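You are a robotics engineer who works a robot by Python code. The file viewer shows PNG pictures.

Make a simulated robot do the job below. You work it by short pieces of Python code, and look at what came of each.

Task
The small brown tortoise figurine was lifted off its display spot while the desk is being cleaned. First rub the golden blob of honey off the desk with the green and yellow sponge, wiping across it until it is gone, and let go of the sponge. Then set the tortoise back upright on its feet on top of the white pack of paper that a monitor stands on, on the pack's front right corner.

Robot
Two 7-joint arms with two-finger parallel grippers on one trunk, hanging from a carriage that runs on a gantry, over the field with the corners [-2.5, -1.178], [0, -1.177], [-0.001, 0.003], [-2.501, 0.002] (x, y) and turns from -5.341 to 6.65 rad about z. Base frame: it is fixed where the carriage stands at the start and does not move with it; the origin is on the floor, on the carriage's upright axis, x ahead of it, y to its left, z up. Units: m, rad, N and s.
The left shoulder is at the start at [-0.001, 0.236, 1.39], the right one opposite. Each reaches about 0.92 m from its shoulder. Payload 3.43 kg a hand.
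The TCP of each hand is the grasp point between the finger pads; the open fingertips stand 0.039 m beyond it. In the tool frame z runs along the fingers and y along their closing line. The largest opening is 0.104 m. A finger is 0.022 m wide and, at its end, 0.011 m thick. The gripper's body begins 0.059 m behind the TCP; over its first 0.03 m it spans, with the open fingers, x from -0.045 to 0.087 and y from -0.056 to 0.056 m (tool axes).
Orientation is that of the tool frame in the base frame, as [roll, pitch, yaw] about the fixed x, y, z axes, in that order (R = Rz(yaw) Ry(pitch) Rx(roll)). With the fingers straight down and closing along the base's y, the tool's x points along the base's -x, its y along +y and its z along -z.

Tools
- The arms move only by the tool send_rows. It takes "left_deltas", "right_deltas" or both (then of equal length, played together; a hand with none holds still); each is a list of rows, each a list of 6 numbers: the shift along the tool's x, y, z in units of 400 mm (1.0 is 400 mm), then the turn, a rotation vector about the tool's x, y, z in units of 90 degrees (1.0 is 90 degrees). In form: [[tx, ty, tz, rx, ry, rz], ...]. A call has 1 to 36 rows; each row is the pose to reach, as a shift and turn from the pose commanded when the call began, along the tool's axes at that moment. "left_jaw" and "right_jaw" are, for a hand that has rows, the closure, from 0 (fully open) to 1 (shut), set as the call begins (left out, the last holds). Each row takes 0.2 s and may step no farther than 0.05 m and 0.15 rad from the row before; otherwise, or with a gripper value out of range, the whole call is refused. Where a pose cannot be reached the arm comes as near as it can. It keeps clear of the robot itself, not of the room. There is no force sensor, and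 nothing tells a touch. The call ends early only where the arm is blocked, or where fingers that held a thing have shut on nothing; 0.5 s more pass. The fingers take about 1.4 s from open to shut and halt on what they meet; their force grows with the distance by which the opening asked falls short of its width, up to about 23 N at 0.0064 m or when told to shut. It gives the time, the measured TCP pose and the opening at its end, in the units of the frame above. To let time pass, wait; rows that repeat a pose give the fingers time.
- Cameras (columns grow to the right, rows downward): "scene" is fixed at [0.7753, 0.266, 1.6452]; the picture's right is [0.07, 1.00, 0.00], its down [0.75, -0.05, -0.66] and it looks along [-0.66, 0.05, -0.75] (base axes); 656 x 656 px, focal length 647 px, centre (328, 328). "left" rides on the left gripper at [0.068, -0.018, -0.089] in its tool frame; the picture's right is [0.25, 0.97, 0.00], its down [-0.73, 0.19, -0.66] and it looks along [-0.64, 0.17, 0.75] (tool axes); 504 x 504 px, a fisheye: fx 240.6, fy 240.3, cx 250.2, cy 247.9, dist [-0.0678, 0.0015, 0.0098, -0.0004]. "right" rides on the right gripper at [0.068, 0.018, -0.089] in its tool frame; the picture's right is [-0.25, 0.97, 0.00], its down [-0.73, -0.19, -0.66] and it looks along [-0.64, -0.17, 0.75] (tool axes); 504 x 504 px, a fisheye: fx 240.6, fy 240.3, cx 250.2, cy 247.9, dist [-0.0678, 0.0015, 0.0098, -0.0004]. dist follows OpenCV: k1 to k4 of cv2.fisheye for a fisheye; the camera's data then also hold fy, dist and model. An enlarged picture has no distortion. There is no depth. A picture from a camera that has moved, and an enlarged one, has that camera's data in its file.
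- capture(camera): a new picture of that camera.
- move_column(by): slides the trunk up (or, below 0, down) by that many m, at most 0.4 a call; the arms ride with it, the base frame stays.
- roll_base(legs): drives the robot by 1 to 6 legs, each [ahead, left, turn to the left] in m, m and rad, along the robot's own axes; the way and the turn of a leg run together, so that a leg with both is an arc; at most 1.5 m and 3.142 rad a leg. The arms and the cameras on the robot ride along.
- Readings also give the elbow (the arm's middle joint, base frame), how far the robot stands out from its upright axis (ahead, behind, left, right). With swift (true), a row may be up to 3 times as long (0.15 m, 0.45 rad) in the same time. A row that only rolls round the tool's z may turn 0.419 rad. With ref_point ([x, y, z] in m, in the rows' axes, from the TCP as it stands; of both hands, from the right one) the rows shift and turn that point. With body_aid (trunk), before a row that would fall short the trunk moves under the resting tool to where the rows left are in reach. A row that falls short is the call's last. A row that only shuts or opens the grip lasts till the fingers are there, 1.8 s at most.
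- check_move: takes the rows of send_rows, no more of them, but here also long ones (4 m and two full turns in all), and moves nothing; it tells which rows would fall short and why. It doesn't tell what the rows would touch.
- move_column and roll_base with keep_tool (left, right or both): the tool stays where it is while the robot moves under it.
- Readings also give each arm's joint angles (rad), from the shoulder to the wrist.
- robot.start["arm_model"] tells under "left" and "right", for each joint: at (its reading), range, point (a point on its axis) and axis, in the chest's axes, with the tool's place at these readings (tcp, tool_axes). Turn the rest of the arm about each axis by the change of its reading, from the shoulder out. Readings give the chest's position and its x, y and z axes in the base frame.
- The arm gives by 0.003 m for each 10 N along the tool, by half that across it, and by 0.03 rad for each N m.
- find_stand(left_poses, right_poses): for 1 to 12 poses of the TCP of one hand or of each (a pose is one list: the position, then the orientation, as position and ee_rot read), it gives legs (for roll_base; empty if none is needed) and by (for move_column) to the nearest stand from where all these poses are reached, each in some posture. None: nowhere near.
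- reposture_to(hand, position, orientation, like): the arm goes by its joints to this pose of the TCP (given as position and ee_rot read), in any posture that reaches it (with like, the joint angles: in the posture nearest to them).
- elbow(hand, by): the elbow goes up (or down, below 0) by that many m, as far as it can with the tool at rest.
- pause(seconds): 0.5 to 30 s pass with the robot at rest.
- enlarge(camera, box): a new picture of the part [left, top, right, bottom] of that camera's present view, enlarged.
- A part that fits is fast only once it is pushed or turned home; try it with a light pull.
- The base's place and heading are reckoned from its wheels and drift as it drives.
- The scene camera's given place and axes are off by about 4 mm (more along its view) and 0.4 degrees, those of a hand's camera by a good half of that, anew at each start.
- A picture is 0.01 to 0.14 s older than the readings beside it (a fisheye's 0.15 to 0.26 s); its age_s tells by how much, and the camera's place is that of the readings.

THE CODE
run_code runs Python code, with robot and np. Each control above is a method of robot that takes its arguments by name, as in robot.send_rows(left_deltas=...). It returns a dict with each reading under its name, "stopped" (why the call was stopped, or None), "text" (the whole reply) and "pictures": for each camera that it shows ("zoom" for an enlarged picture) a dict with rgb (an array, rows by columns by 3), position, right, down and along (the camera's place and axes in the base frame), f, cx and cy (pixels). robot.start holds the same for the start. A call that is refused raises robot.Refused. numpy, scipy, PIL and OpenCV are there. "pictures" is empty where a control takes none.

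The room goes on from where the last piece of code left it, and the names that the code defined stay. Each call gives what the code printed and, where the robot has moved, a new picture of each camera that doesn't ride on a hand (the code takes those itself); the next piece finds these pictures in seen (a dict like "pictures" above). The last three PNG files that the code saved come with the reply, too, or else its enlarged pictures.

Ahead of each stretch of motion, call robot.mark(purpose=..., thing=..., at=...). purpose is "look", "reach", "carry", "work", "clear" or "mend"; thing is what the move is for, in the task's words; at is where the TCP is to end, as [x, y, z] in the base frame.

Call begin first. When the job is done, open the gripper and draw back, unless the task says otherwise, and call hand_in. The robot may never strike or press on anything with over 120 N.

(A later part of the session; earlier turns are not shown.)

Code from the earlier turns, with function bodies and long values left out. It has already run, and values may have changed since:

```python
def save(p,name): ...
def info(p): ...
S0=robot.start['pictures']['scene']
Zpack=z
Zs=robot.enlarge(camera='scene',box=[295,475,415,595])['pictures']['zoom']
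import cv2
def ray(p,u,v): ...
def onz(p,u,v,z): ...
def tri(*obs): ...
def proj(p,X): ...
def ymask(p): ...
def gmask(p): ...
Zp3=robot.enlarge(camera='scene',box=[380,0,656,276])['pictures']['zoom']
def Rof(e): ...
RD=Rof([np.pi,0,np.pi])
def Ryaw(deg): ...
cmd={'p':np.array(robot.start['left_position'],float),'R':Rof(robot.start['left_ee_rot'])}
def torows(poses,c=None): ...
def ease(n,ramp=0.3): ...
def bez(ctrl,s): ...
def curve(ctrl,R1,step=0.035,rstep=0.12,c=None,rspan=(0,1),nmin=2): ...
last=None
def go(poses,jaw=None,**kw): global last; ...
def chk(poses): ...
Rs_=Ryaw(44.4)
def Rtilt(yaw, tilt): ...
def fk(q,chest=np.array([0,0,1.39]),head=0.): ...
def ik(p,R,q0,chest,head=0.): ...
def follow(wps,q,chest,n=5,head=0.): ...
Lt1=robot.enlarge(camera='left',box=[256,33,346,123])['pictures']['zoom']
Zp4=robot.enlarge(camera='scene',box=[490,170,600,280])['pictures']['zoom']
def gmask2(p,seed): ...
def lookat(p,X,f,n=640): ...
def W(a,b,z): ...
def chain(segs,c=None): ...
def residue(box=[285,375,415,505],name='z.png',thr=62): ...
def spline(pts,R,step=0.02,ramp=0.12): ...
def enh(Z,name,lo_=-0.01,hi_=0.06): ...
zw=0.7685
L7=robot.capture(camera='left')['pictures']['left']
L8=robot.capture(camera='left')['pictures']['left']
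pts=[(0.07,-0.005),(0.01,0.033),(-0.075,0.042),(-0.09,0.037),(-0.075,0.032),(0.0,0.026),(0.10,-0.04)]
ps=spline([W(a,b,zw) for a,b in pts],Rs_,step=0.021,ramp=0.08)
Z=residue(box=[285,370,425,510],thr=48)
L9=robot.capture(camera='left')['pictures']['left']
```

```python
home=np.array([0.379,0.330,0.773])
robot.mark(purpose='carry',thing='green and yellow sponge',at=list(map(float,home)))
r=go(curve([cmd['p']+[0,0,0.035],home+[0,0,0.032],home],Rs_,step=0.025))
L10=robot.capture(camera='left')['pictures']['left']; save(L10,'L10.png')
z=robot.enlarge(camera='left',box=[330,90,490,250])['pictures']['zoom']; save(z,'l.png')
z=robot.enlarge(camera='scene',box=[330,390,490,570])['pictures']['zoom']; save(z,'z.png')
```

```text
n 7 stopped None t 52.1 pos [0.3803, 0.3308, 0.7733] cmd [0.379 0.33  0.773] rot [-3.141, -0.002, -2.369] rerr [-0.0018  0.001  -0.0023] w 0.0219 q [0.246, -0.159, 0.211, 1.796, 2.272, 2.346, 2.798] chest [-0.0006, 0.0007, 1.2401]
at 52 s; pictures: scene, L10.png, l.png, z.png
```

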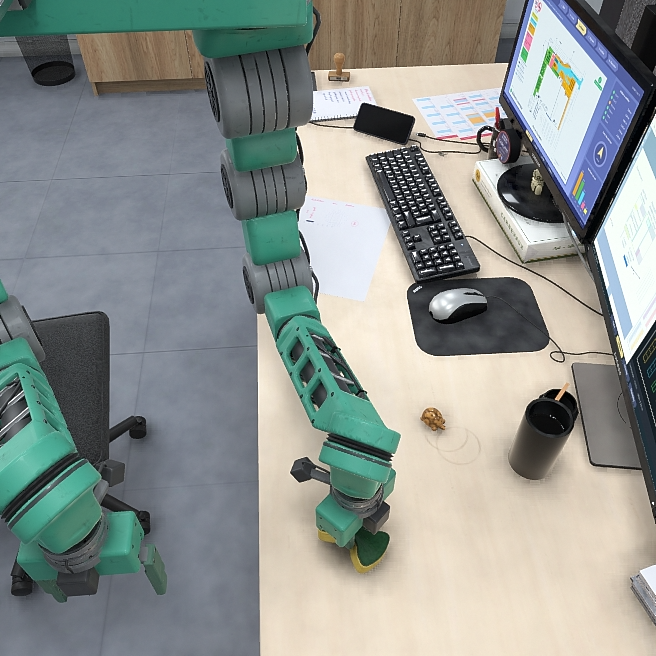

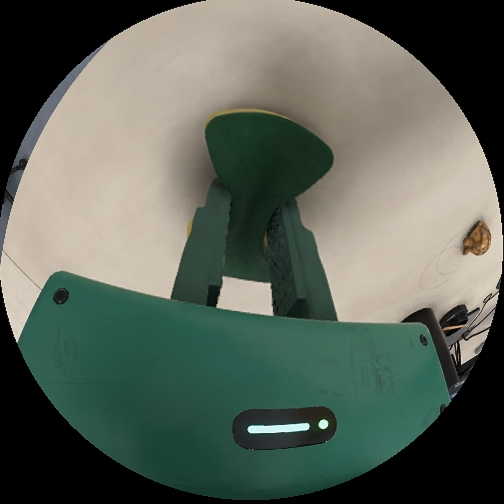

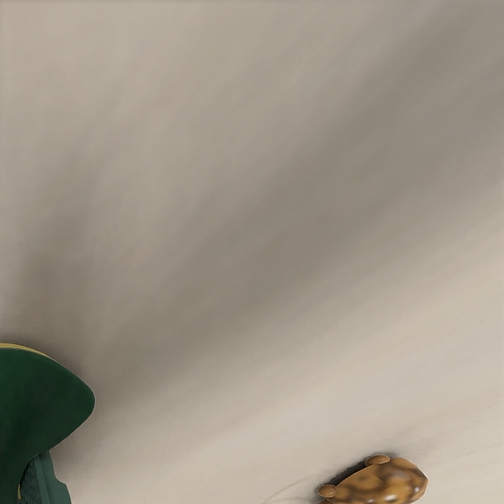

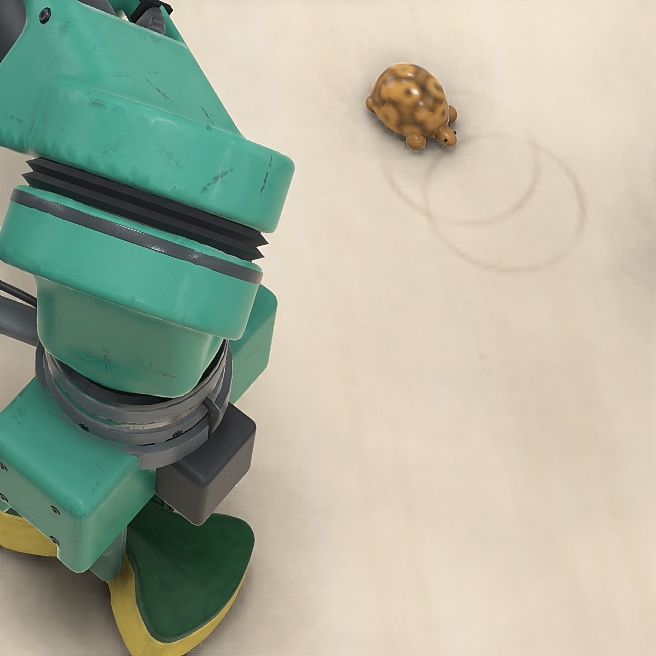

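```python
for zb in (0.85,0.87,0.89,0.91,0.93):
    BL=onz(Zp3,283,243,zb);BR=onz(Zp3,482,577,zb); d=BR-BL; d/=np.linalg.norm(d)
    o,rr=ray(Zp3,645,200); t=((BR-o)@d)/(rr@d); TR=o+t*rr
    print(zb,'BL',BL,'BR',BR,'w',round(np.linalg.norm(BR-BL),3),'c',(BL+BR)/2,'yaw',round(np.degrees(np.arctan2(d[1],d[0])),1),'TR',TR)
print('pack bottom corner',[onz(Zp4,199,559,z) for z in (0.72,0.724)])
print('pack top corner',[onz(Zp4,229,449,z) for z in (0.768,0.772,0.776)])
disc=[(208,335),(215,380),(250,432),(310,468),(380,485),(440,486),(235,295),(290,273),(335,268)]
D=np.array([onz(Zpack,a,b,0.778) for a,b in disc]); print(D)
print(cv2.fitEllipse((D[:,:2]*1000).astype(np.float32)))
Zm=robot.enlarge(camera='scene',box=[500,200,656,356])['pictures']['zoom']; save(Zm,'zm.png')
Zm2=robot.enlarge(camera='scene',box=[456,330,656,530])['pictures']['zoom']; save(Zm2,'zm2.png')
Zt3=robot.enlarge(camera='scene',box=[403,390,463,450])['pictures']['zoom']; save(Zt3,'z_tort3.png')
for zb in (0.82,0.85,0.88):
    print('mon2 bottom',onz(S0,587,253,zb),onz(S0,656,515,zb))
print('mon2 base',onz(S0,571,365,0.73),onz(S0,591,465,0.73))
```

```text
0.85 BL [-0.6178  0.7739  0.85  ] BR [-0.1073  0.8045  0.85  ] w 0.511 c [-0.3625  0.7892  0.85  ] yaw 3.4 TR [-0.108   0.8164  1.1613]
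0.87 BL [-0.5827  0.7611  0.87  ] BR [-0.0851  0.7909  0.87  ] w 0.499 c [-0.3339  0.776   0.87  ] yaw 3.4 TR [-0.0858  0.8026  1.1735]
0.89 BL [-0.5477  0.7484  0.89  ] BR [-0.0629  0.7774  0.89  ] w 0.486 c [-0.3053  0.7629  0.89  ] yaw 3.4 TR [-0.0636  0.7887  1.1857]
0.91 BL [-0.5127  0.7356  0.91  ] BR [-0.0407  0.7638  0.91  ] w 0.473 c [-0.2767  0.7497  0.91  ] yaw 3.4 TR [-0.0414  0.7749  1.1978]
0.93 BL [-0.4776  0.7228  0.93  ] BR [-0.0185  0.7503  0.93  ] w 0.46 c [-0.2481  0.7366  0.93  ] yaw 3.4 TR [-0.0192  0.7611  1.21  ]
pack bottom corner [array([-0.1953,  0.7461,  0.72  ]), array([-0.1911,  0.744 ,  0.724 ])]
pack top corner [array([-0.1986,  0.7464,  0.768 ]), array([-0.1942,  0.7443,  0.772 ]), array([-0.1897,  0.7421,  0.776 ])]
[[-0.4032  0.7302  0.778 ]
 [-0.3582  0.7233  0.778 ]
 [-0.3074  0.7315  0.778 ]
 [-0.2721  0.7576  0.778 ]
 [-0.2541  0.7935  0.778 ]
 [-0.2508  0.8276  0.778 ]
 [-0.4433  0.7573  0.778 ]
 [-0.4642  0.798   0.778 ]
 [-0.4676  0.828   0.778 ]]
((-358.9848937988281, 816.9332885742188), (190.11245727539062, 217.67593383789062), 86.05191802978516)
mon2 bottom [-0.1112  0.823   0.82  ] [0.4143 0.7381 0.82  ]
mon2 bottom [-0.0789  0.8027  0.85  ] [0.4275 0.7209 0.85  ]
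mon2 bottom [-0.0467  0.7825  0.88  ] [0.4406 0.7037 0.88  ]
mon2 base [0.0843 0.7539 0.73  ] [0.2851 0.7208 0.73  ]
at 52 s; pictures: zm.png, zm2.png, z_tort3.png
```

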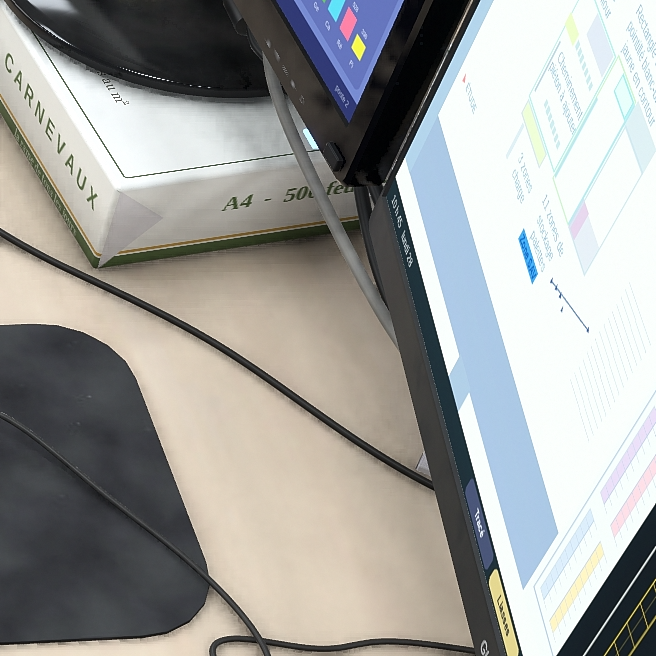

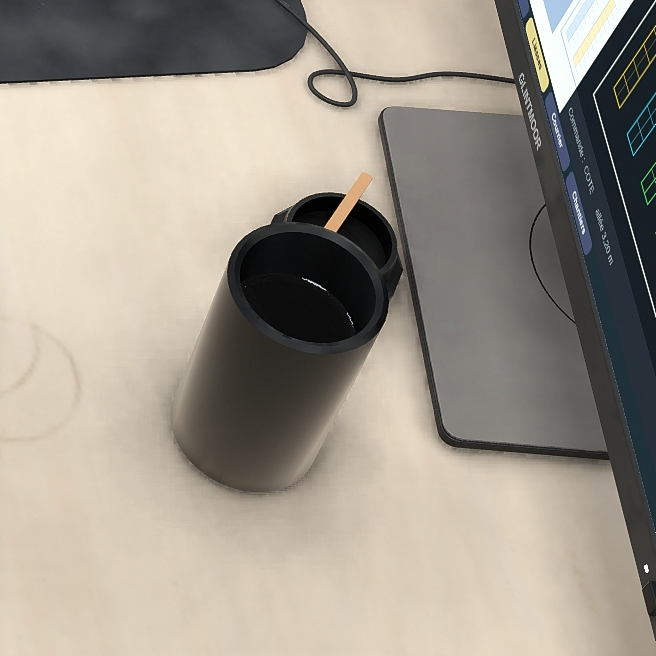

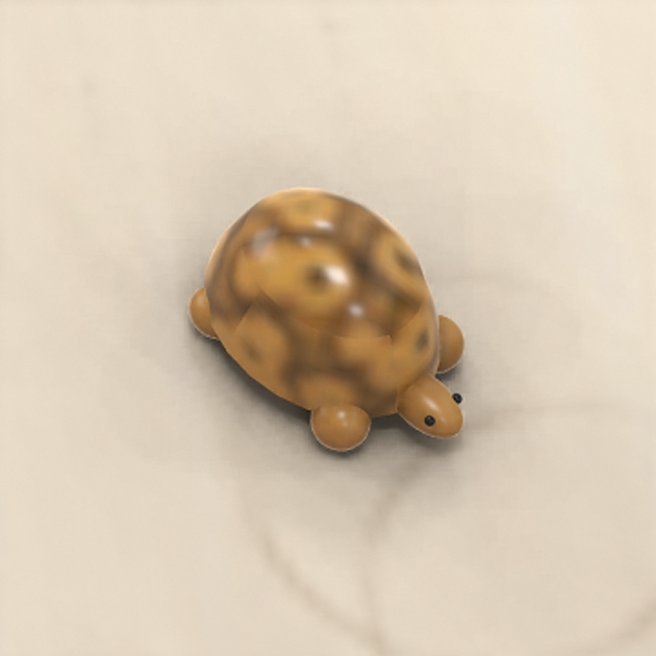

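```python
Lt3=robot.enlarge(camera='left',box=[455,216,499,260])['pictures']['zoom']
V3=lookat(Lt3,[0.183,0.487,0.735],2600); save(V3,'v3.png')
V1=lookat(Lt1,[0.223,0.482,0.735],1800); save(V1,'v1.png')
q=np.array(last['left_joint angles'])
def pose_tip(tip,yaw,tilt):
    R=Rtilt(yaw,-tilt); return np.array(tip)-0.039*R.apply([0,0,1]),R
for tilt in (30,35):
    print('tilt',tilt)
    qq=follow([([0.379,0.33,0.82],Rs_),pose_tip([0.17,0.475,0.775],37,tilt),pose_tip([0.19,0.49,0.733],37,tilt),pose_tip([0.19,0.5,0.82],45,tilt)],q,np.array([0,0,1.24]))
    for dx in (-0.2,-0.3,-0.4):
        follow([pose_tip([-0.22,0.73,0.81],95,tilt),pose_tip([-0.224,0.775,0.782],95,tilt)],qq,np.array([dx,0,1.24]))
chk([([0.379,0.33,0.82],Rs_),pose_tip([0.17,0.475,0.775],37,35),pose_tip([0.19,0.49,0.733],37,35),pose_tip([0.19,0.5,0.82],45,35)]);
```

```text
tilt 30
   [0.379 0.33  0.82 ] [ 0.24 -0.19  0.32  1.83  2.1   2.57  2.63] 0.0 elbow [0.03 0.24 0.93]
   [0.154 0.463 0.809] [ 1.08 -0.67 -0.15  2.57  2.86  1.54  2.25] 0.184 elbow [-0.09  0.07  0.98]
   [0.174 0.478 0.767] [ 1.01 -0.56 -0.23  2.45  2.86  1.43  2.36] 0.213 elbow [-0.09  0.09  0.96]
   [0.176 0.486 0.854] [ 1.05 -0.63 -0.05  2.57  2.78  1.64  2.39] 0.0 elbow [-0.08  0.09  0.96]
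   [-0.218  0.711  0.844] [ 1.6  -0.09 -0.01  2.08  2.57  1.75  2.66] 0.0 elbow [-0.2   0.24  0.91]
   [-0.222  0.756  0.816] [ 1.6   0.04 -0.04  1.9   2.62  1.64  2.7 ] 0.0 elbow [-0.2   0.28  0.92]
   [-0.218  0.711  0.844] [ 1.33 -0.05 -0.01  2.04  2.42  1.78  2.89] 0.0 elbow [-0.3   0.25  0.91]
   [-0.222  0.756  0.816] [ 1.36  0.07 -0.05  1.87  2.49  1.66  2.92] 0.0 elbow [-0.29  0.29  0.92]
   [-0.218  0.711  0.844] [ 1.11  0.18 -0.23  2.04  2.28  1.9   3.  ] 0.135 elbow [-0.37  0.29  0.92]
   [-0.222  0.756  0.816] [ 1.17  0.27 -0.23  1.86  2.38  1.77  3.  ] 0.216 elbow [-0.37  0.32  0.92]
tilt 35
   [0.379 0.33  0.82 ] [ 0.24 -0.19  0.32  1.83  2.1   2.57  2.63] 0.0 elbow [0.03 0.24 0.93]
   [0.152 0.462 0.807] [ 1.   -0.74 -0.13  2.57  2.86  1.38  2.4 ] 0.375 elbow [-0.11  0.06  0.99]
   [0.172 0.477 0.765] [ 0.94 -0.61 -0.23  2.46  2.86  1.27  2.5 ] 0.382 elbow [-0.11  0.08  0.97]
   [0.174 0.484 0.852] [ 1.05 -0.72 -0.03  2.57  2.86  1.46  2.45] 0.055 elbow [-0.09  0.07  0.97]
   [-0.218  0.708  0.842] [ 1.59 -0.18  0.03  2.09  2.63  1.59  2.73] 0.0 elbow [-0.2   0.22  0.92]
   [-0.222  0.753  0.814] [ 1.6  -0.04 -0.01  1.91  2.67  1.49  2.77] 0.0 elbow [-0.2   0.26  0.92]
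   [-0.218  0.708  0.842] [ 1.31 -0.14  0.03  2.06  2.45  1.63  2.98] 0.0 elbow [-0.3   0.23  0.92]
   [-0.222  0.753  0.814] [ 1.35  0.02 -0.06  1.91  2.51  1.53  3.  ] 0.001 elbow [-0.29  0.27  0.92]
   [-0.218  0.708  0.842] [ 1.11  0.14 -0.23  2.08  2.29  1.83  3.  ] 0.299 elbow [-0.38  0.28  0.92]
   [-0.222  0.753  0.814] [ 1.18  0.23 -0.23  1.91  2.4   1.7   3.  ] 0.367 elbow [-0.37  0.3   0.92]
left hand would fall short: row 2, 3, 4 (row 2: joint 4, 5 at its end (1 is at the shoulder); short by 0.043 m and 0.105 rad; another posture of the arm reaches the last pose; with body_aid the robot looks for a place from which the rows are in reach)
at 52 s; pictures: scene, v3.png, v1.png
```

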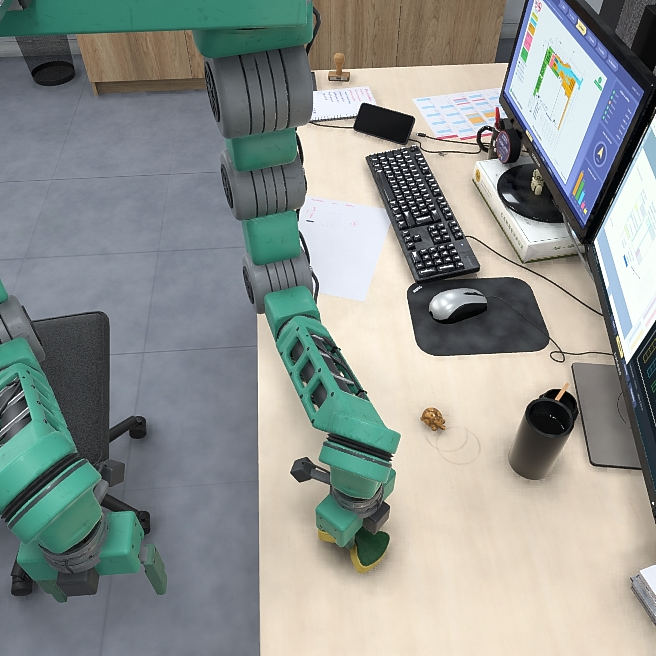

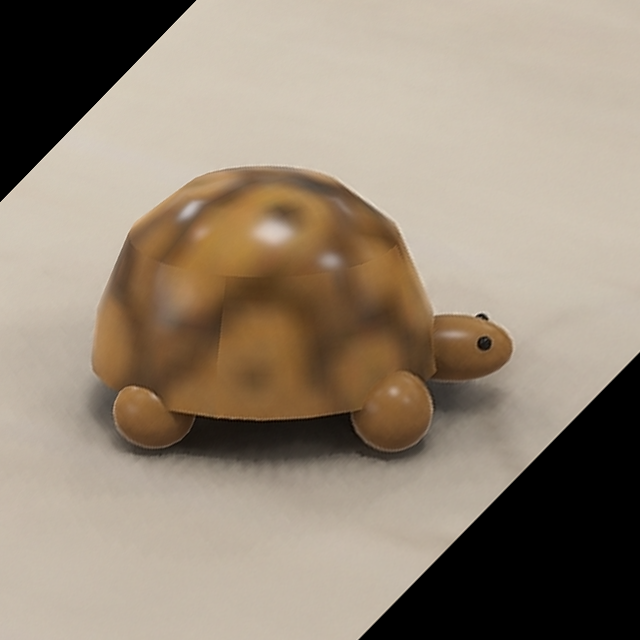

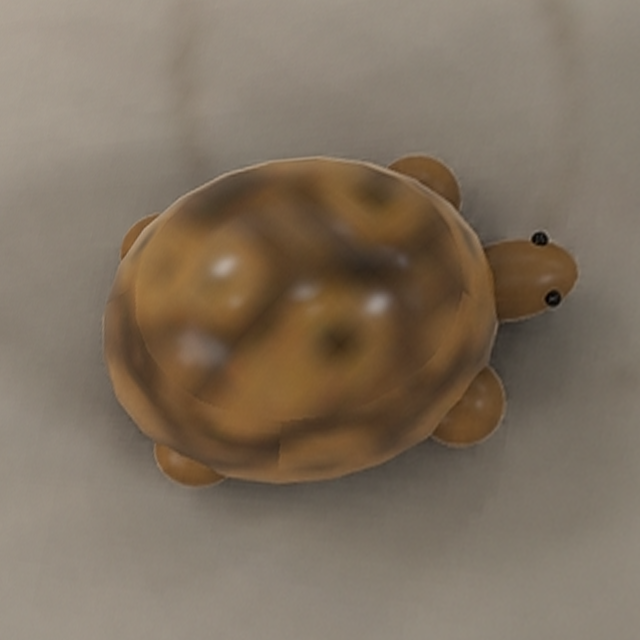

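```python
q1=follow([([0.379,0.33,0.83],Rs_)],q,np.array([0,0,1.24]))
for dx,dy,dz in [(-0.2,0,0),(-0.2,-0.05,0),(-0.2,0,-0.05),(-0.25,0,0)]:
    for tilt in (30,35):
        print(dx,dy,dz,'tilt',tilt)
        follow([pose_tip([0.17,0.475,0.775],37,tilt),pose_tip([0.19,0.49,0.733],37,tilt),pose_tip([0.17,0.5,0.82],40,tilt),pose_tip([-0.05,0.62,0.84],68,tilt),pose_tip([-0.22,0.73,0.81],92,tilt),pose_tip([-0.224,0.775,0.782],92,tilt)],q1,np.array([dx,dy,1.24+dz]))
```

```text
[0.379 0.33  0.83 ] [ 0.24 -0.2   0.36  1.83  2.06  2.62  2.59] 0.0 elbow [0.03 0.24 0.93]
-0.2 0 0 tilt 30
   [0.154 0.463 0.809] [ 0.54 -0.38  0.16  2.08  2.62  1.6   2.77] 0.0 elbow [-0.25  0.21  0.92]
   [0.174 0.478 0.767] [ 0.55 -0.29  0.11  1.94  2.67  1.47  2.82] 0.0 elbow [-0.23  0.22  0.92]
   [0.155 0.487 0.854] [ 0.59 -0.33  0.22  2.09  2.54  1.76  2.7 ] 0.0 elbow [-0.23  0.22  0.92]
   [-0.057  0.602  0.874] [ 1.2  -0.46  0.24  2.24  2.58  1.81  2.56] 0.0 elbow [-0.23  0.17  0.93]
   [-0.219  0.711  0.844] [ 1.61 -0.21  0.21  1.96  2.61  1.73  2.6 ] 0.0 elbow [-0.2   0.24  0.92]
   [-0.223  0.756  0.816] [ 1.62 -0.07  0.17  1.78  2.66  1.62  2.64] 0.0 elbow [-0.2   0.28  0.92]
-0.2 0 0 tilt 35
   [0.152 0.462 0.807] [ 0.54 -0.43  0.13  2.11  2.67  1.43  2.84] 0.0 elbow [-0.27  0.2   0.93]
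   [0.172 0.477 0.765] [ 0.55 -0.34  0.09  1.97  2.71  1.31  2.88] 0.0 elbow [-0.25  0.21  0.92]
   [0.153 0.486 0.852] [ 0.58 -0.38  0.19  2.14  2.6   1.6   2.78] 0.0 elbow [-0.25  0.21  0.92]
   [-0.058  0.599  0.872] [ 1.2  -0.52  0.21  2.29  2.66  1.63  2.64] 0.0 elbow [-0.23  0.15  0.93]
   [-0.219  0.708  0.842] [ 1.61 -0.26  0.19  2.01  2.68  1.57  2.67] 0.0 elbow [-0.2   0.22  0.92]
   [-0.223  0.753  0.814] [ 1.62 -0.12  0.15  1.83  2.72  1.48  2.7 ] 0.0 elbow [-0.2   0.26  0.92]
-0.2 -0.05 0 tilt 30
   [0.154 0.463 0.809] [ 0.67 -0.29  0.17  1.99  2.68  1.61  2.64] 0.0 elbow [-0.22  0.17  0.92]
   [0.174 0.478 0.767] [ 0.67 -0.2   0.12  1.85  2.73  1.47  2.69] 0.0 elbow [-0.21  0.18  0.92]
   [0.155 0.487 0.854] [ 0.71 -0.23  0.23  1.99  2.6   1.77  2.59] 0.0 elbow [-0.2   0.19  0.92]
   [-0.057  0.602  0.874] [ 1.26 -0.31  0.26  2.09  2.6   1.84  2.5 ] 0.0 elbow [-0.21  0.17  0.92]
   [-0.219  0.711  0.844] [ 1.61 -0.05  0.21  1.8   2.62  1.71  2.62] 0.0 elbow [-0.2   0.24  0.92]
   [-0.223  0.756  0.816] [1.61 0.09 0.15 1.61 2.67 1.59 2.66] 0.0 elbow [-0.2   0.28  0.93]
-0.2 -0.05 0 tilt 35
   [0.152 0.462 0.807] [ 0.67 -0.34  0.14  2.03  2.74  1.45  2.7 ] 0.0 elbow [-0.24  0.16  0.92]
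   [0.172 0.477 0.765] [ 0.67 -0.25  0.09  1.89  2.79  1.32  2.75] 0.0 elbow [-0.22  0.17  0.92]
   [0.153 0.486 0.852] [ 0.71 -0.29  0.2   2.04  2.67  1.61  2.66] 0.0 elbow [-0.22  0.17  0.92]
   [-0.058  0.599  0.872] [ 1.26 -0.37  0.23  2.14  2.68  1.67  2.57] 0.0 elbow [-0.21  0.14  0.92]
   [-0.219  0.708  0.842] [ 1.61 -0.11  0.18  1.85  2.68  1.57  2.68] 0.0 elbow [-0.2   0.22  0.92]
   [-0.223  0.753  0.814] [1.61 0.04 0.14 1.66 2.73 1.46 2.71] 0.0 elbow [-0.2   0.26  0.93]
-0.2 0 -0.05 tilt 30
   [0.154 0.463 0.809] [ 0.54 -0.36  0.22  2.14  2.54  1.78  2.68] 0.0 elbow [-0.24  0.21  0.87]
   [0.174 0.478 0.767] [ 0.55 -0.29  0.16  2.02  2.6   1.64  2.74] 0.0 elbow [-0.23  0.22  0.87]
   [0.155 0.487 0.854] [ 0.59 -0.3   0.29  2.13  2.45  1.96  2.59] 0.0 elbow [-0.21  0.23  0.87]
   [-0.057  0.602  0.874] [ 1.2  -0.43  0.32  2.28  2.48  2.02  2.46] 0.0 elbow [-0.22  0.19  0.88]
   [-0.219  0.711  0.844] [ 1.61 -0.18  0.28  2.    2.53  1.91  2.52] 0.0 elbow [-0.2   0.26  0.87]
   [-0.223  0.756  0.816] [ 1.62 -0.06  0.23  1.84  2.59  1.79  2.57] 0.0 elbow [-0.2   0.29  0.88]
-0.2 0 -0.05 tilt 35
   [0.152 0.462 0.807] [ 0.54 -0.42  0.18  2.19  2.6   1.61  2.76] 0.0 elbow [-0.26  0.2   0.88]
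   [0.172 0.477 0.765] [ 0.55 -0.34  0.14  2.06  2.65  1.48  2.81] 0.0 elbow [-0.24  0.21  0.87]
   [0.153 0.486 0.852] [ 0.58 -0.36  0.26  2.19  2.52  1.79  2.69] 0.0 elbow [-0.23  0.22  0.87]
   [-0.058  0.599  0.872] [ 1.2  -0.49  0.27  2.34  2.57  1.83  2.55] 0.0 elbow [-0.23  0.17  0.88]
   [-0.219  0.708  0.842] [ 1.61 -0.24  0.25  2.06  2.61  1.75  2.59] 0.0 elbow [-0.2   0.24  0.87]
   [-0.223  0.753  0.814] [ 1.62 -0.11  0.2   1.89  2.65  1.65  2.63] 0.0 elbow [-0.2   0.27  0.87]
-0.25 0 0 tilt 30
   [0.154 0.463 0.809] [ 0.47 -0.24  0.17  1.94  2.57  1.62  2.83] 0.0 elbow [-0.26  0.23  0.92]
   [0.174 0.478 0.767] [ 0.48 -0.15  0.11  1.81  2.63  1.48  2.88] 0.0 elbow [-0.24  0.24  0.92]
   [0.155 0.487 0.854] [ 0.51 -0.19  0.23  1.96  2.5   1.78  2.76] 0.0 elbow [-0.24  0.24  0.92]
   [-0.057  0.602  0.874] [ 1.05 -0.39  0.25  2.17  2.5   1.83  2.69] 0.0 elbow [-0.27  0.2   0.93]
   [-0.219  0.711  0.844] [ 1.48 -0.2   0.21  1.95  2.54  1.74  2.73] 0.0 elbow [-0.25  0.24  0.92]
   [-0.223  0.756  0.816] [ 1.5  -0.06  0.17  1.78  2.6   1.63  2.76] 0.0 elbow [-0.25  0.28  0.92]
-0.25 0 0 tilt 35
   [0.152 0.462 0.807] [ 0.46 -0.29  0.14  1.99  2.61  1.47  2.91] 0.0 elbow [-0.28  0.22  0.92]
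   [0.172 0.477 0.765] [ 0.48 -0.2   0.09  1.84  2.66  1.33  2.95] 0.0 elbow [-0.26  0.23  0.92]
   [0.153 0.486 0.852] [ 0.51 -0.25  0.2   2.01  2.54  1.62  2.84] 0.0 elbow [-0.26  0.23  0.92]
   [-0.058  0.599  0.872] [ 1.04 -0.45  0.22  2.22  2.56  1.66  2.78] 0.0 elbow [-0.29  0.18  0.93]
   [-0.219  0.708  0.842] [ 1.47 -0.26  0.19  2.    2.59  1.58  2.8 ] 0.0 elbow [-0.25  0.22  0.92]
   [-0.223  0.753  0.814] [ 1.49 -0.12  0.15  1.83  2.64  1.48  2.83] 0.0 elbow [-0.25  0.26  0.92]
at 52 s; pictures: none, as the robot has not moved
```

```python
# gripper outline on the side that will face the monitor (from the start picture)
for uv in [(478,370),(476,394)]:
    o,d=ray(S0,*uv); X=o+d*(0.4667+0.003-o[1])/d[1]; print('box, tool frame',RD.inv().apply(X-np.array([0.3046,0.4667,0.9698])))
for uv in [(476,212),(470,266)]:
    o,d=ray(Zs,*uv); n=Rs_.apply([0,1,0]); p=np.array([0.3789,0.3306,0.7743]); X=o+d*((p-o)@n)/(d@n); print('box, tool frame',Rs_.inv().apply(X-p))
robot.mark(purpose='clear',thing='green and yellow sponge',at=[0.379,0.330,0.83])
r=go([(cmd['p'],cmd['R'])],jaw=0.12)
r=go(curve([[0.379,0.330,0.83]],Rs_,step=0.03))
L11=robot.capture(camera='left')['pictures']['left']; save(L11,'L11.png')
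```

```text
box, tool frame [-0.0281  0.003  -0.0898]
box, tool frame [-0.0405  0.003  -0.0602]
box, tool frame [-0.0437  0.     -0.0966]
box, tool frame [-0.0442 -0.     -0.0685]
n 1 stopped None t 53.5 pos [0.3802, 0.3301, 0.774] cmd [0.379 0.33  0.773] rot [-3.141, -0.002, -2.369] rerr [-0.0018  0.001  -0.0023] w 0.0907 q [0.246, -0.159, 0.209, 1.796, 2.272, 2.346, 2.798] chest [-0.0005, 0.0006, 1.24]
n 3 stopped None t 54.6 pos [0.3789, 0.3303, 0.8304] cmd [0.379 0.33  0.83 ] rot [-3.141, -0.002, -2.369] rerr [-0.0018  0.001  -0.0023] w 0.0907 q [0.244, -0.188, 0.346, 1.827, 2.058, 2.627, 2.585] chest [-0.0006, 0.0006, 1.24]
at 55 s; pictures: scene, L11.png
```

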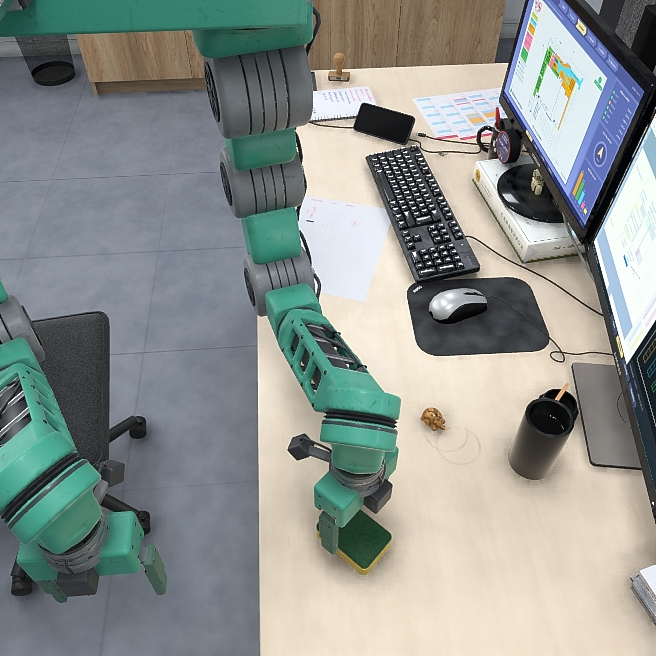

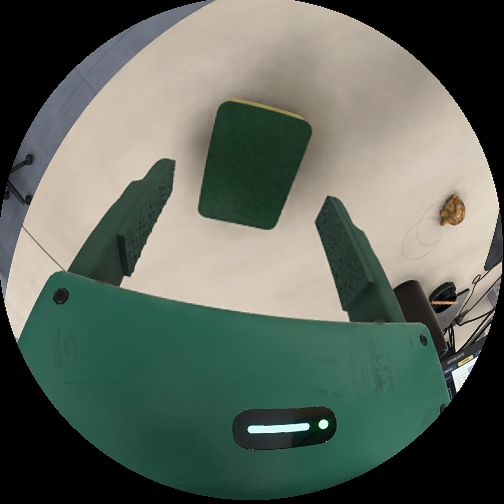

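```python
robot.mark(purpose='reach',thing='small brown tortoise figurine',at=[0.17,0.478,0.767])
r=robot.roll_base(legs=[[-0.2,0,0]]); print(r['text']); last=r
cmd['p']=np.array(r['left_position'],float); cmd['R']=Rof(r['left_ee_rot'])
L12=robot.capture(camera='left')['pictures']['left']; save(L12,'L12.png')
def zoomat(cam,P,X,h):
    c=proj(P,X); n=P['rgb'].shape[0]
    x0=int(np.clip(c[0]-h,0,n-2*h)); y0=int(np.clip(c[1]-h,0,n-2*h))
    return robot.enlarge(camera=cam,box=[x0,y0,x0+2*h,y0+2*h])['pictures']['zoom']
Lt4=zoomat('left',L12,[0.183,0.487,0.735],30)
V4=lookat(Lt4,[0.183,0.487,0.735],2400); save(V4,'v4.png')
```

```text
clock: 56.7
left_position: [0.1805, 0.3299, 0.8307]
left_ee_rot: [-3.141, -0.002, -2.369]
left_gripper_width: 0.0907
left_joint angles: [0.244, -0.188, 0.346, 1.826, 2.056, 2.628, 2.585]
left_elbow: [-0.1721, 0.2448, 0.9285]
right_position: [0.2767, 0.0306, 0.9025]
right_ee_rot: [3.14, -0.001, 3.141]
right_gripper_width: 0.1041
right_joint angles: [-0.51, 0.564, -0.086, 1.571, 1.89, 2.815, 2.4]
right_elbow: [-0.0329, -0.1422, 0.9758]
trunk travel left (down, up): [-0.253, 0.387]
robot x, y, heading: [-0.2014, -0.0008, 0.001]
stands out: [0.54, 0.101, 0.388, 0.332]
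chest position: [-0.2003, 0.0009, 1.2399]
chest axes: [[1.0, 0.0, 0.0003], [0.0, 1.0, 0.0], [-0.0003, 0.0, 1.0]]
at 57 s; pictures: scene, L12.png, v4.png
```

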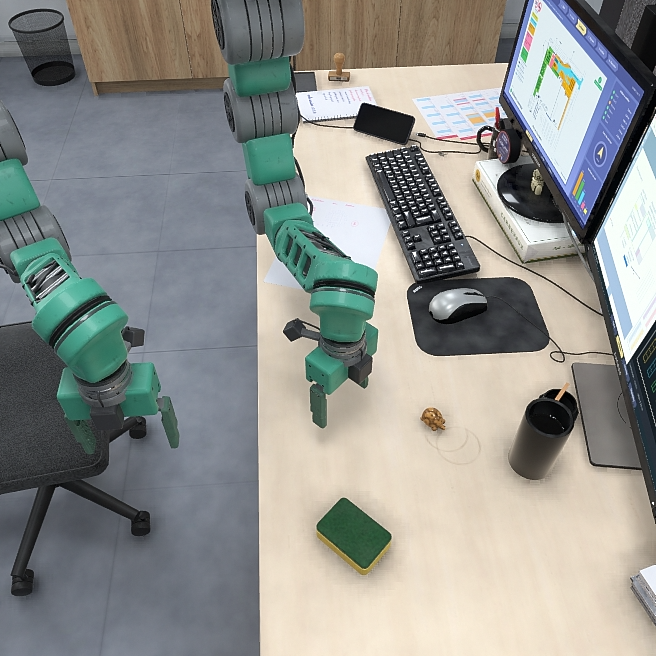

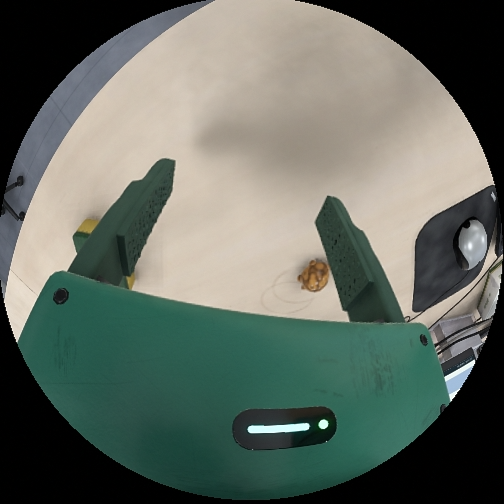

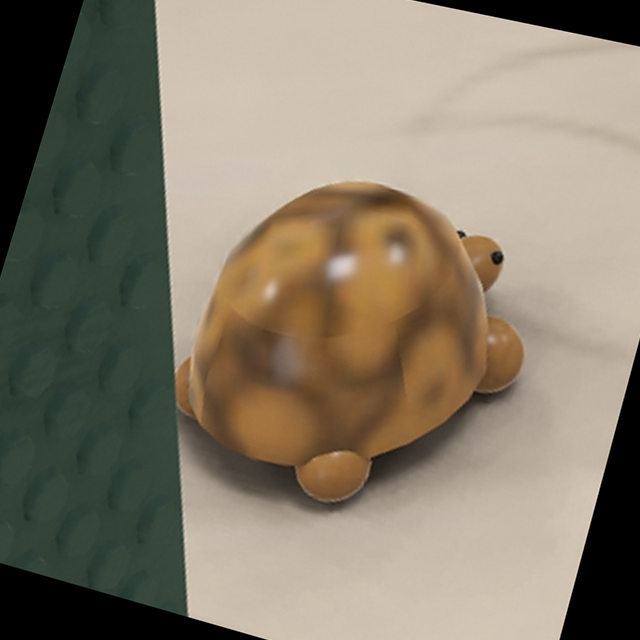

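```python
print('eyeR',tri((V4,497,257),(V3,485,343)),tri((V4,497,257),(Zt3,429.5,421)),tri((V3,485,343),(Zt3,429.5,421)))
print('footRR',tri((V4,334,471),(V3,152,414)))
print('footFR',tri((V4,488,354),(V3,392,410)),tri((V4,488,354),(Zt3,340,424)))
# shape from the top view V1
eR=onz(V1,552,298,0.7335);eL=onz(V1,540,239,0.7335);nose=onz(V1,576,266,0.732);rear=onz(V1,107,360,0.731);front=onz(V1,493,278,0.731)
c=(rear+front)/2; print('len',np.linalg.norm(front-rear),'head',np.degrees(np.arctan2(*(nose-rear)[[1,0]])),np.degrees(np.arctan2(*(eL-eR)[[1,0]]))-90,'centre-eyeR',c-eR,'nose',np.linalg.norm(nose-c))
print('width',np.linalg.norm(onz(V1,268,162,0.731)-onz(V1,333,479,0.731)))
fR=onz(Zt3,340,424,0.728);fL=onz(Zt3,436,342,0.728);print(fR,fL,np.degrees(np.arctan2(*(fL-fR)[[1,0]]))-90)
Z=residue(box=[280,365,450,535],thr=48); enh(Z,'e.png')
```

```text
eyeR (array([0.2049, 0.489 , 0.7386]), [0.0011, 0.0011]) (array([0.2057, 0.4951, 0.7363]), [0.0011, 0.0011]) (array([0.2008, 0.4966, 0.7326]), [0.0014, 0.0014])
footRR (array([0.18  , 0.4612, 0.7335]), [0.0009, 0.0009])
footFR (array([0.2011, 0.4766, 0.7343]), [0.0011, 0.0011]) (array([0.2021, 0.4827, 0.7314]), [0.001, 0.001])
len 0.039818446749285856 head 35.98271330099495 34.43010258881931 centre-eyeR [-0.0221 -0.0119 -0.0025] nose 0.028263808009858067
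width 0.033327260823025784
[0.199  0.4843 0.728 ] [0.1854 0.5017 0.728 ] 38.05687998103224
px [581. 170.] area 302 a [0.042 0.052] b [0.126 0.135]
px [601. 175.] area 42 a [0.054 0.057] b [0.132 0.136]
px [562. 177.] area 66 a [0.042 0.045] b [0.116 0.125]
px [614. 209.] area 725 a [0.059 0.079] b [0.113 0.136]
px [551. 186.] area 27 a [0.041 0.044] b [0.111 0.118]
px [578. 193.] area 711 a [0.046 0.062] b [0.112 0.127]
px [545. 202.] area 41 a [0.044 0.047] b [0.104 0.108]
px [608. 204.] area 6 a [0.066 0.067] b [0.123 0.124]
px [564. 218.] area 255 a [0.05  0.063] b [0.1   0.109]
px [588. 233.] area 28 a [0.067 0.072] b [0.103 0.107]
px [630. 240.] area 156 a [0.08  0.089] b [0.112 0.118]
px [596. 244.] area 89 a [0.072 0.077] b [0.1   0.106]
px [588. 241.] area 3 a [0.071 0.072] b [0.102 0.102]
px [147. 649.] area 193 a [0.047 0.057] b [-0.165 -0.16 ]
at 57 s; pictures: z.png, e.png
```

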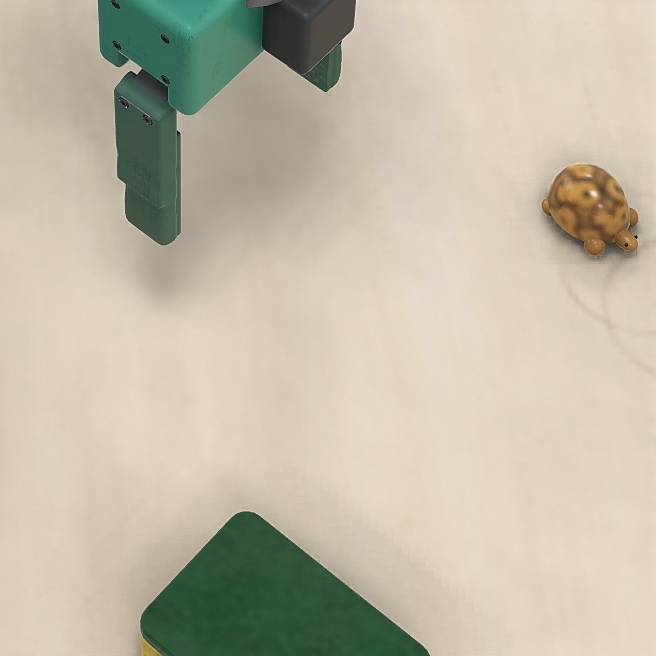

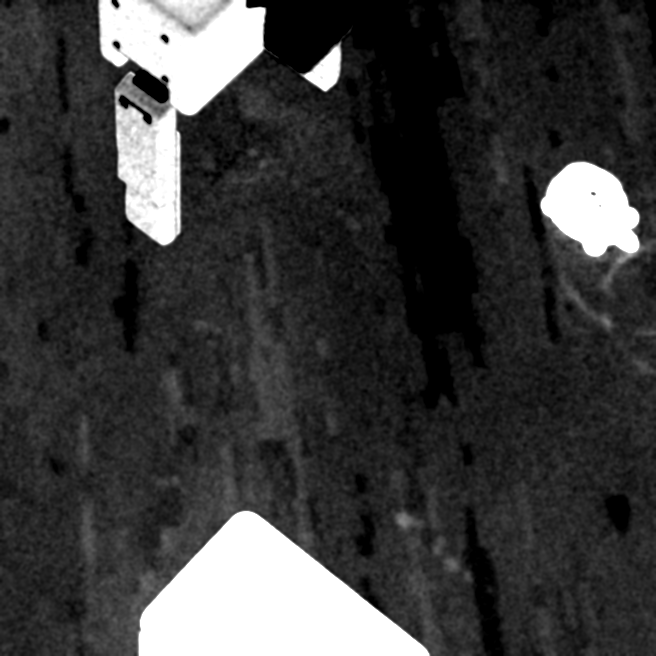

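```python
TILT=28; YG=36.2
T=np.array([0.183,0.482]); hd=np.array([np.cos(np.radians(YG)),np.sin(np.radians(YG))])
pp,Rg_=pose_tip(np.r_[T-0.010*hd,0.768],YG,TILT)
ps=curve([[0.155,0.43,0.835],pp],Rg_,step=0.03)
print(robot.check_move(left_deltas=torows(ps+[pose_tip(np.r_[T+0.004*hd,0.732],YG,TILT)]))['text'])
robot.mark(purpose='reach',thing='small brown tortoise figurine',at=[0.171,0.473,0.767])
r=go(ps,jaw=0.45)
L13=robot.capture(camera='left')['pictures']['left']; save(L13,'L13.png')
Lt5=zoomat('left',L13,[0.178,0.478,0.748],80); save(Lt5,'l5.png')
Zt5=zoomat('scene',S0,[0.178,0.478,0.755],50); save(Zt5,'z5.png')
```

```text
every row is in reach
n 7 stopped None t 58.6 pos [0.1583, 0.4683, 0.8022] cmd [0.1602 0.4653 0.8024] rot [-3.138, 0.491, -2.512] rerr [-0.0012 -0.0037 -0.0039] w 0.057 q [0.553, -0.323, 0.133, 2.047, 2.616, 1.635, 2.726] chest [-0.2003, -0.0008, 1.2406]
at 59 s; pictures: scene, L13.png, l5.png, z5.png
```

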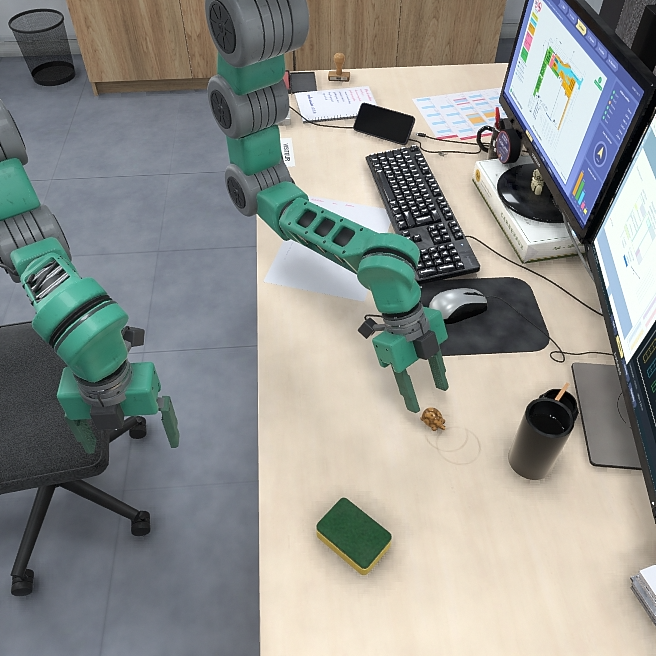

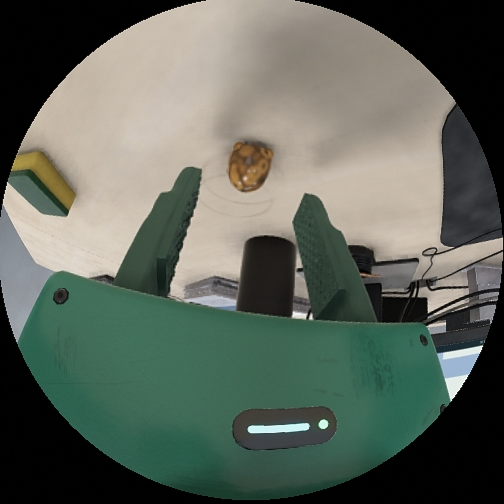

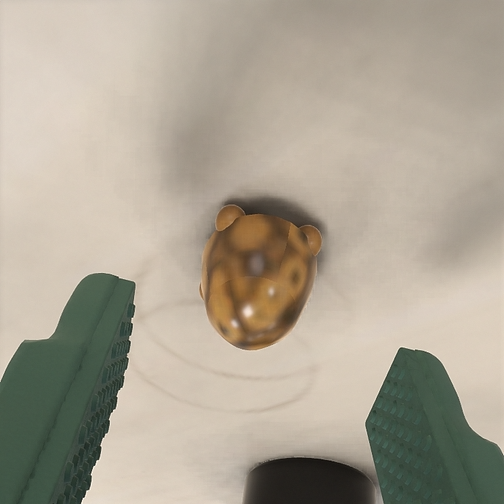

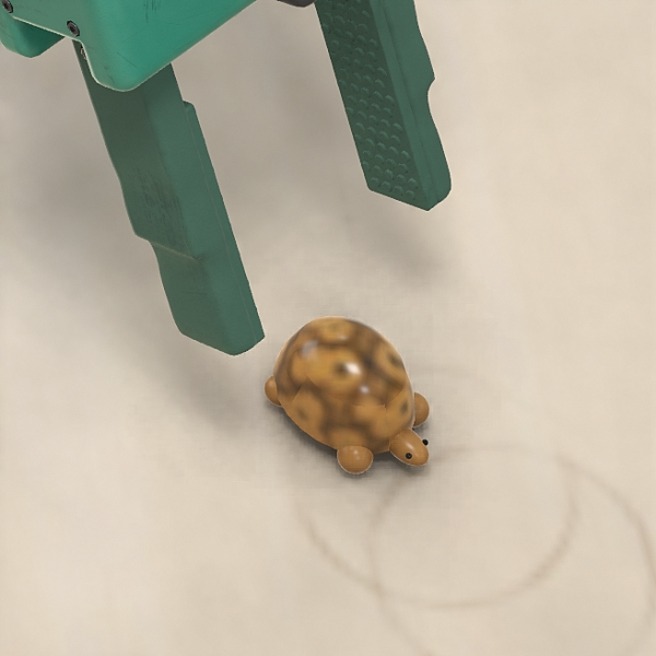

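```python
pm=np.array(r['left_position']);Rm=Rof(r['left_ee_rot'])
F1,e=tri((Lt5,401,348),(Zt5,368,189)); print('L finger low corner',F1,e,Rm.inv().apply(F1-pm))
F2,e=tri((Lt5,365,424),(Zt5,422,208)); print('L finger high corner',F2,e,Rm.inv().apply(F2-pm))
F3,e=tri((Lt5,129,350),(Zt5,265,337)); print('R finger high corner',F3,e,Rm.inv().apply(F3-pm))
fRR,e=tri((Lt5,231,220),(Zt5,282,390)); print('footRR',fRR,e)
print(tri((Lt5,231,220),(V4,334,471)))
fRL=onz(Lt5,308,240,fRR[2]); print('footRL',fRL)
fFR=onz(Zt5,355,458,fRR[2]);fFL=onz(Zt5,412,409,fRR[2]);fRRs=onz(Zt5,282,390,fRR[2]);print(fFR,fFL,fRRs)
print('heading',np.degrees(np.arctan2(*(fFR-fRRs)[[1,0]])),np.degrees(np.arctan2(*(fRL-fRR)[[1,0]]))-90)
print('centre',(fFL+fRRs)/2)
V5=lookat(Lt5,[0.18,0.48,0.735],1600); save(V5,'v5.png')
Lt6=zoomat('left',L13,[0.18,0.48,0.735],42); V5=lookat(Lt6,[0.18,0.48,0.735],1800); save(V5,'v5.png')
Lf=robot.enlarge(camera='left',box=[275,180,345,250])['pictures']['zoom']; save(Lf,'lf.png')
```

```text
L finger low corner [0.1436 0.4929 0.7667] [0.0, 0.0] [0.0144 0.0286 0.0325]
L finger high corner [0.1584 0.5026 0.7778] [0.0, 0.0] [-0.0064  0.0278  0.031 ]
R finger high corner [0.1922 0.4559 0.7734] [0.0018, 0.0018] [-0.0041 -0.0299  0.035 ]
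footRR [0.1793 0.4677 0.73  ] [0.0012, 0.0012]
(array([0.1812, 0.468 , 0.7278]), [0.0002, 0.0002])
footRL [0.1668 0.483  0.73  ]
[0.2004 0.4838 0.73  ] [0.1869 0.501  0.73  ] [0.1788 0.4688 0.73  ]
heading 34.74257167704608 39.38790438532777
centre [0.1828 0.4849 0.73  ]
at 59 s; pictures: v5.png, lf.png
```

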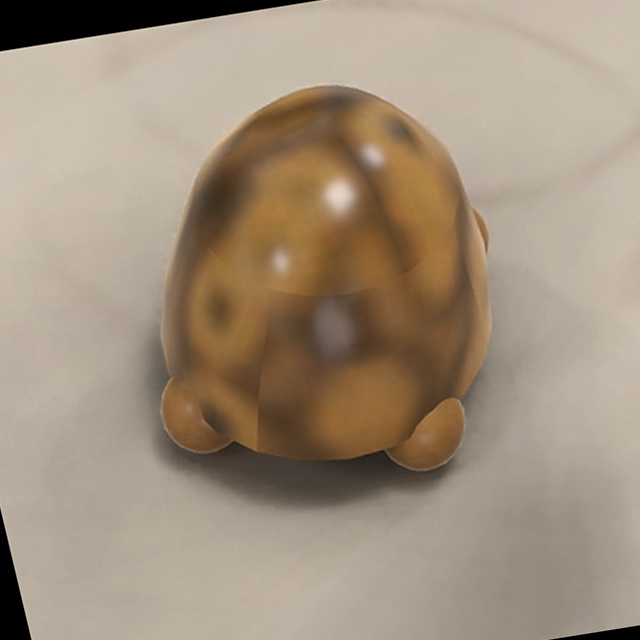

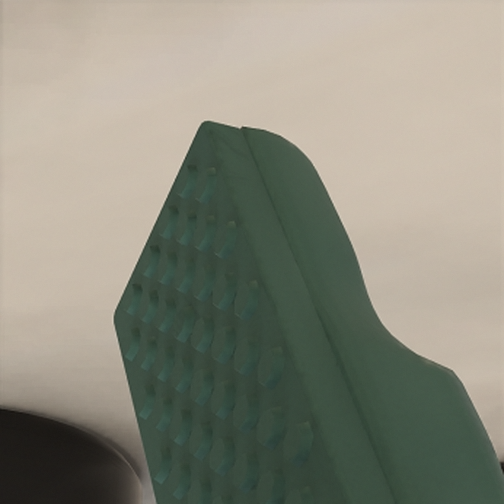

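```python
C=pm+Rm.apply([0.0145,-0.001,0.0335]); T=np.array([0.1824,0.4845])
sh=np.r_[T-0.003*hd-C[:2],-0.035]; print(C,sh)
pg=cmd['p']+sh
robot.mark(purpose='reach',thing='small brown tortoise figurine',at=list(map(float,pg)))
r=go(curve([cmd['p']+sh*[0.9,0.9,0.5],pg],Rg_,step=0.013))
L14=robot.capture(camera='left')['pictures']['left']
Lt7=zoomat('left',L14,[0.18,0.483,0.738],75); save(Lt7,'l7.png')
Zt7=zoomat('scene',S0,[0.18,0.483,0.74],40); save(Zt7,'z7.png')
```

```text
[0.1614 0.4692 0.7658] [ 0.0186  0.0136 -0.035 ]
n 5 stopped None t 60.0 pos [0.1789, 0.4799, 0.7687] cmd [0.1787 0.4788 0.7674] rot [-3.139, 0.49, -2.51] rerr [-0.0011 -0.0024 -0.0014] w 0.057 q [0.555, -0.246, 0.096, 1.922, 2.66, 1.527, 2.773] chest [-0.2003, -0.0008, 1.2406]
at 60 s; pictures: scene, l7.png, z7.png
```

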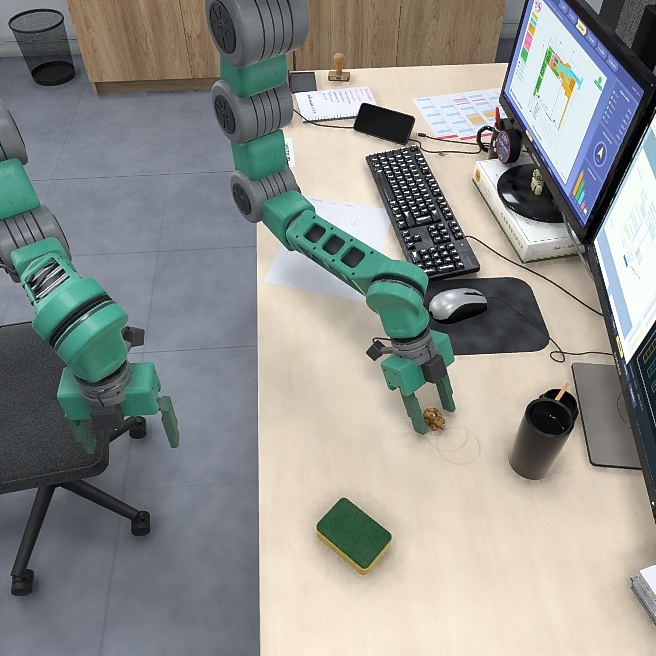

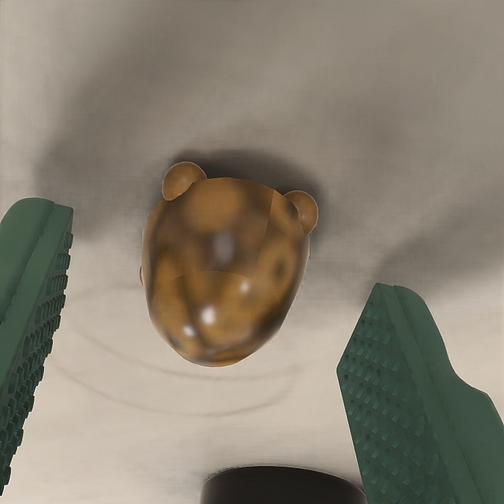

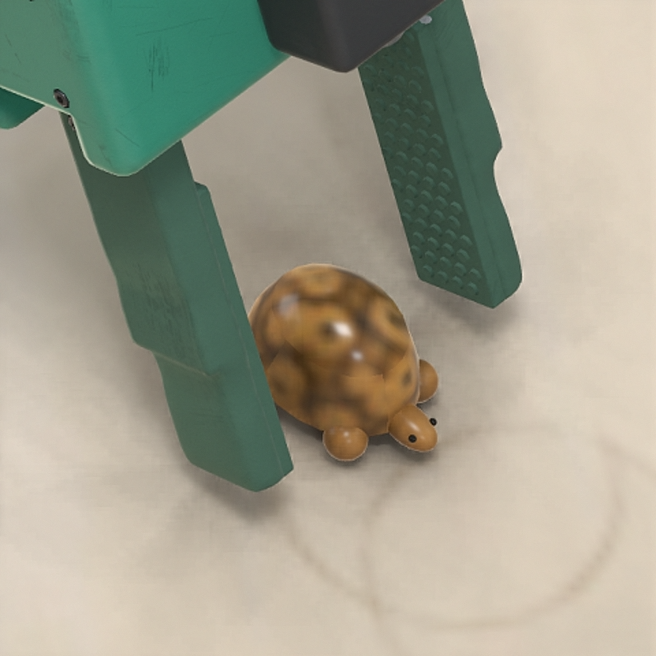

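```python
pm=np.array(r['left_position']);Rm=Rof(r['left_ee_rot'])
F1,e=tri((Lt7,377,283),(Zt7,419,282)); print('L low',F1,e,Rm.inv().apply(F1-pm))
F2,e=tri((Lt7,336,371),(Zt7,487,305)); print('L high',F2,e,Rm.inv().apply(F2-pm))
print('footRR',tri((Lt7,184,182),(Zt5,282,390)),tri((Lt7,184,182),(Lt5,231,220)))
print('fwd of low corner rel T',(F1[:2]-T)@hd)
V7=lookat(Lt7,[0.182,0.484,0.735],1100); save(V7,'v7.png')
```

```text
L low [0.1637 0.5054 0.7301] [0.0008, 0.0008] [0.0157 0.0296 0.0353]
L high [0.1783 0.515  0.7419] [0.0009, 0.0009] [-0.0053  0.0287  0.0331]
footRR (array([0.1792, 0.4664, 0.7284]), [0.0029, 0.0029]) (array([0.21  , 0.4897, 0.6915]), [0.0009, 0.0009])
fwd of low corner rel T -0.0027574734470809
at 60 s; pictures: v7.png
```

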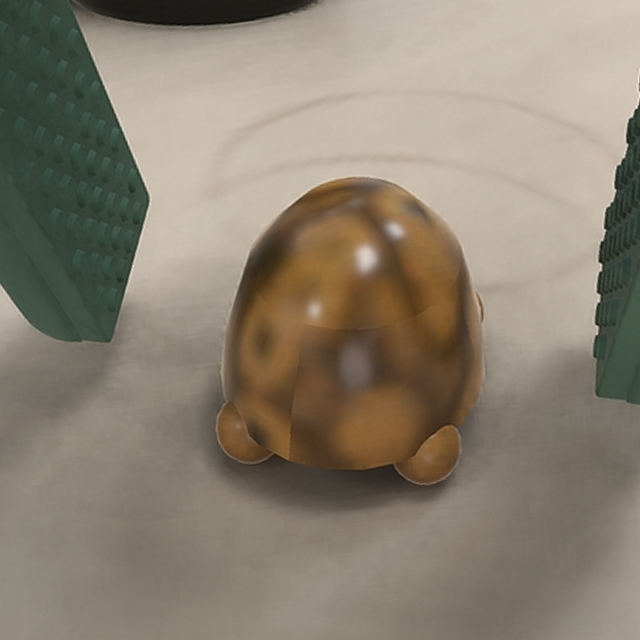

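```python
pg=cmd['p']+[0,0,-0.0015]
r=go([(pg,Rg_)]*4,jaw=0.75)
L15=robot.capture(camera='left')['pictures']['left']
BOX=[175,130,325,280]
Lt8=robot.enlarge(camera='left',box=BOX)['pictures']['zoom']; save(Lt8,'l8.png')
Zt8=zoomat('scene',S0,[0.18,0.483,0.74],40); save(Zt8,'z8.png')
p_grasp=np.array(r['left_position']);R_grasp=Rof(r['left_ee_rot'])
```

```text
n 4 stopped None t 60.9 pos [0.1767, 0.4795, 0.7646] cmd [0.1787 0.4788 0.7659] rot [-3.139, 0.49, -2.51] rerr [-0.0011 -0.0024 -0.0014] w 0.0289 q [0.557, -0.248, 0.094, 1.922, 2.663, 1.518, 2.775] chest [-0.2003, -0.0008, 1.2406]
at 61 s; pictures: scene, l8.png, z8.png
```

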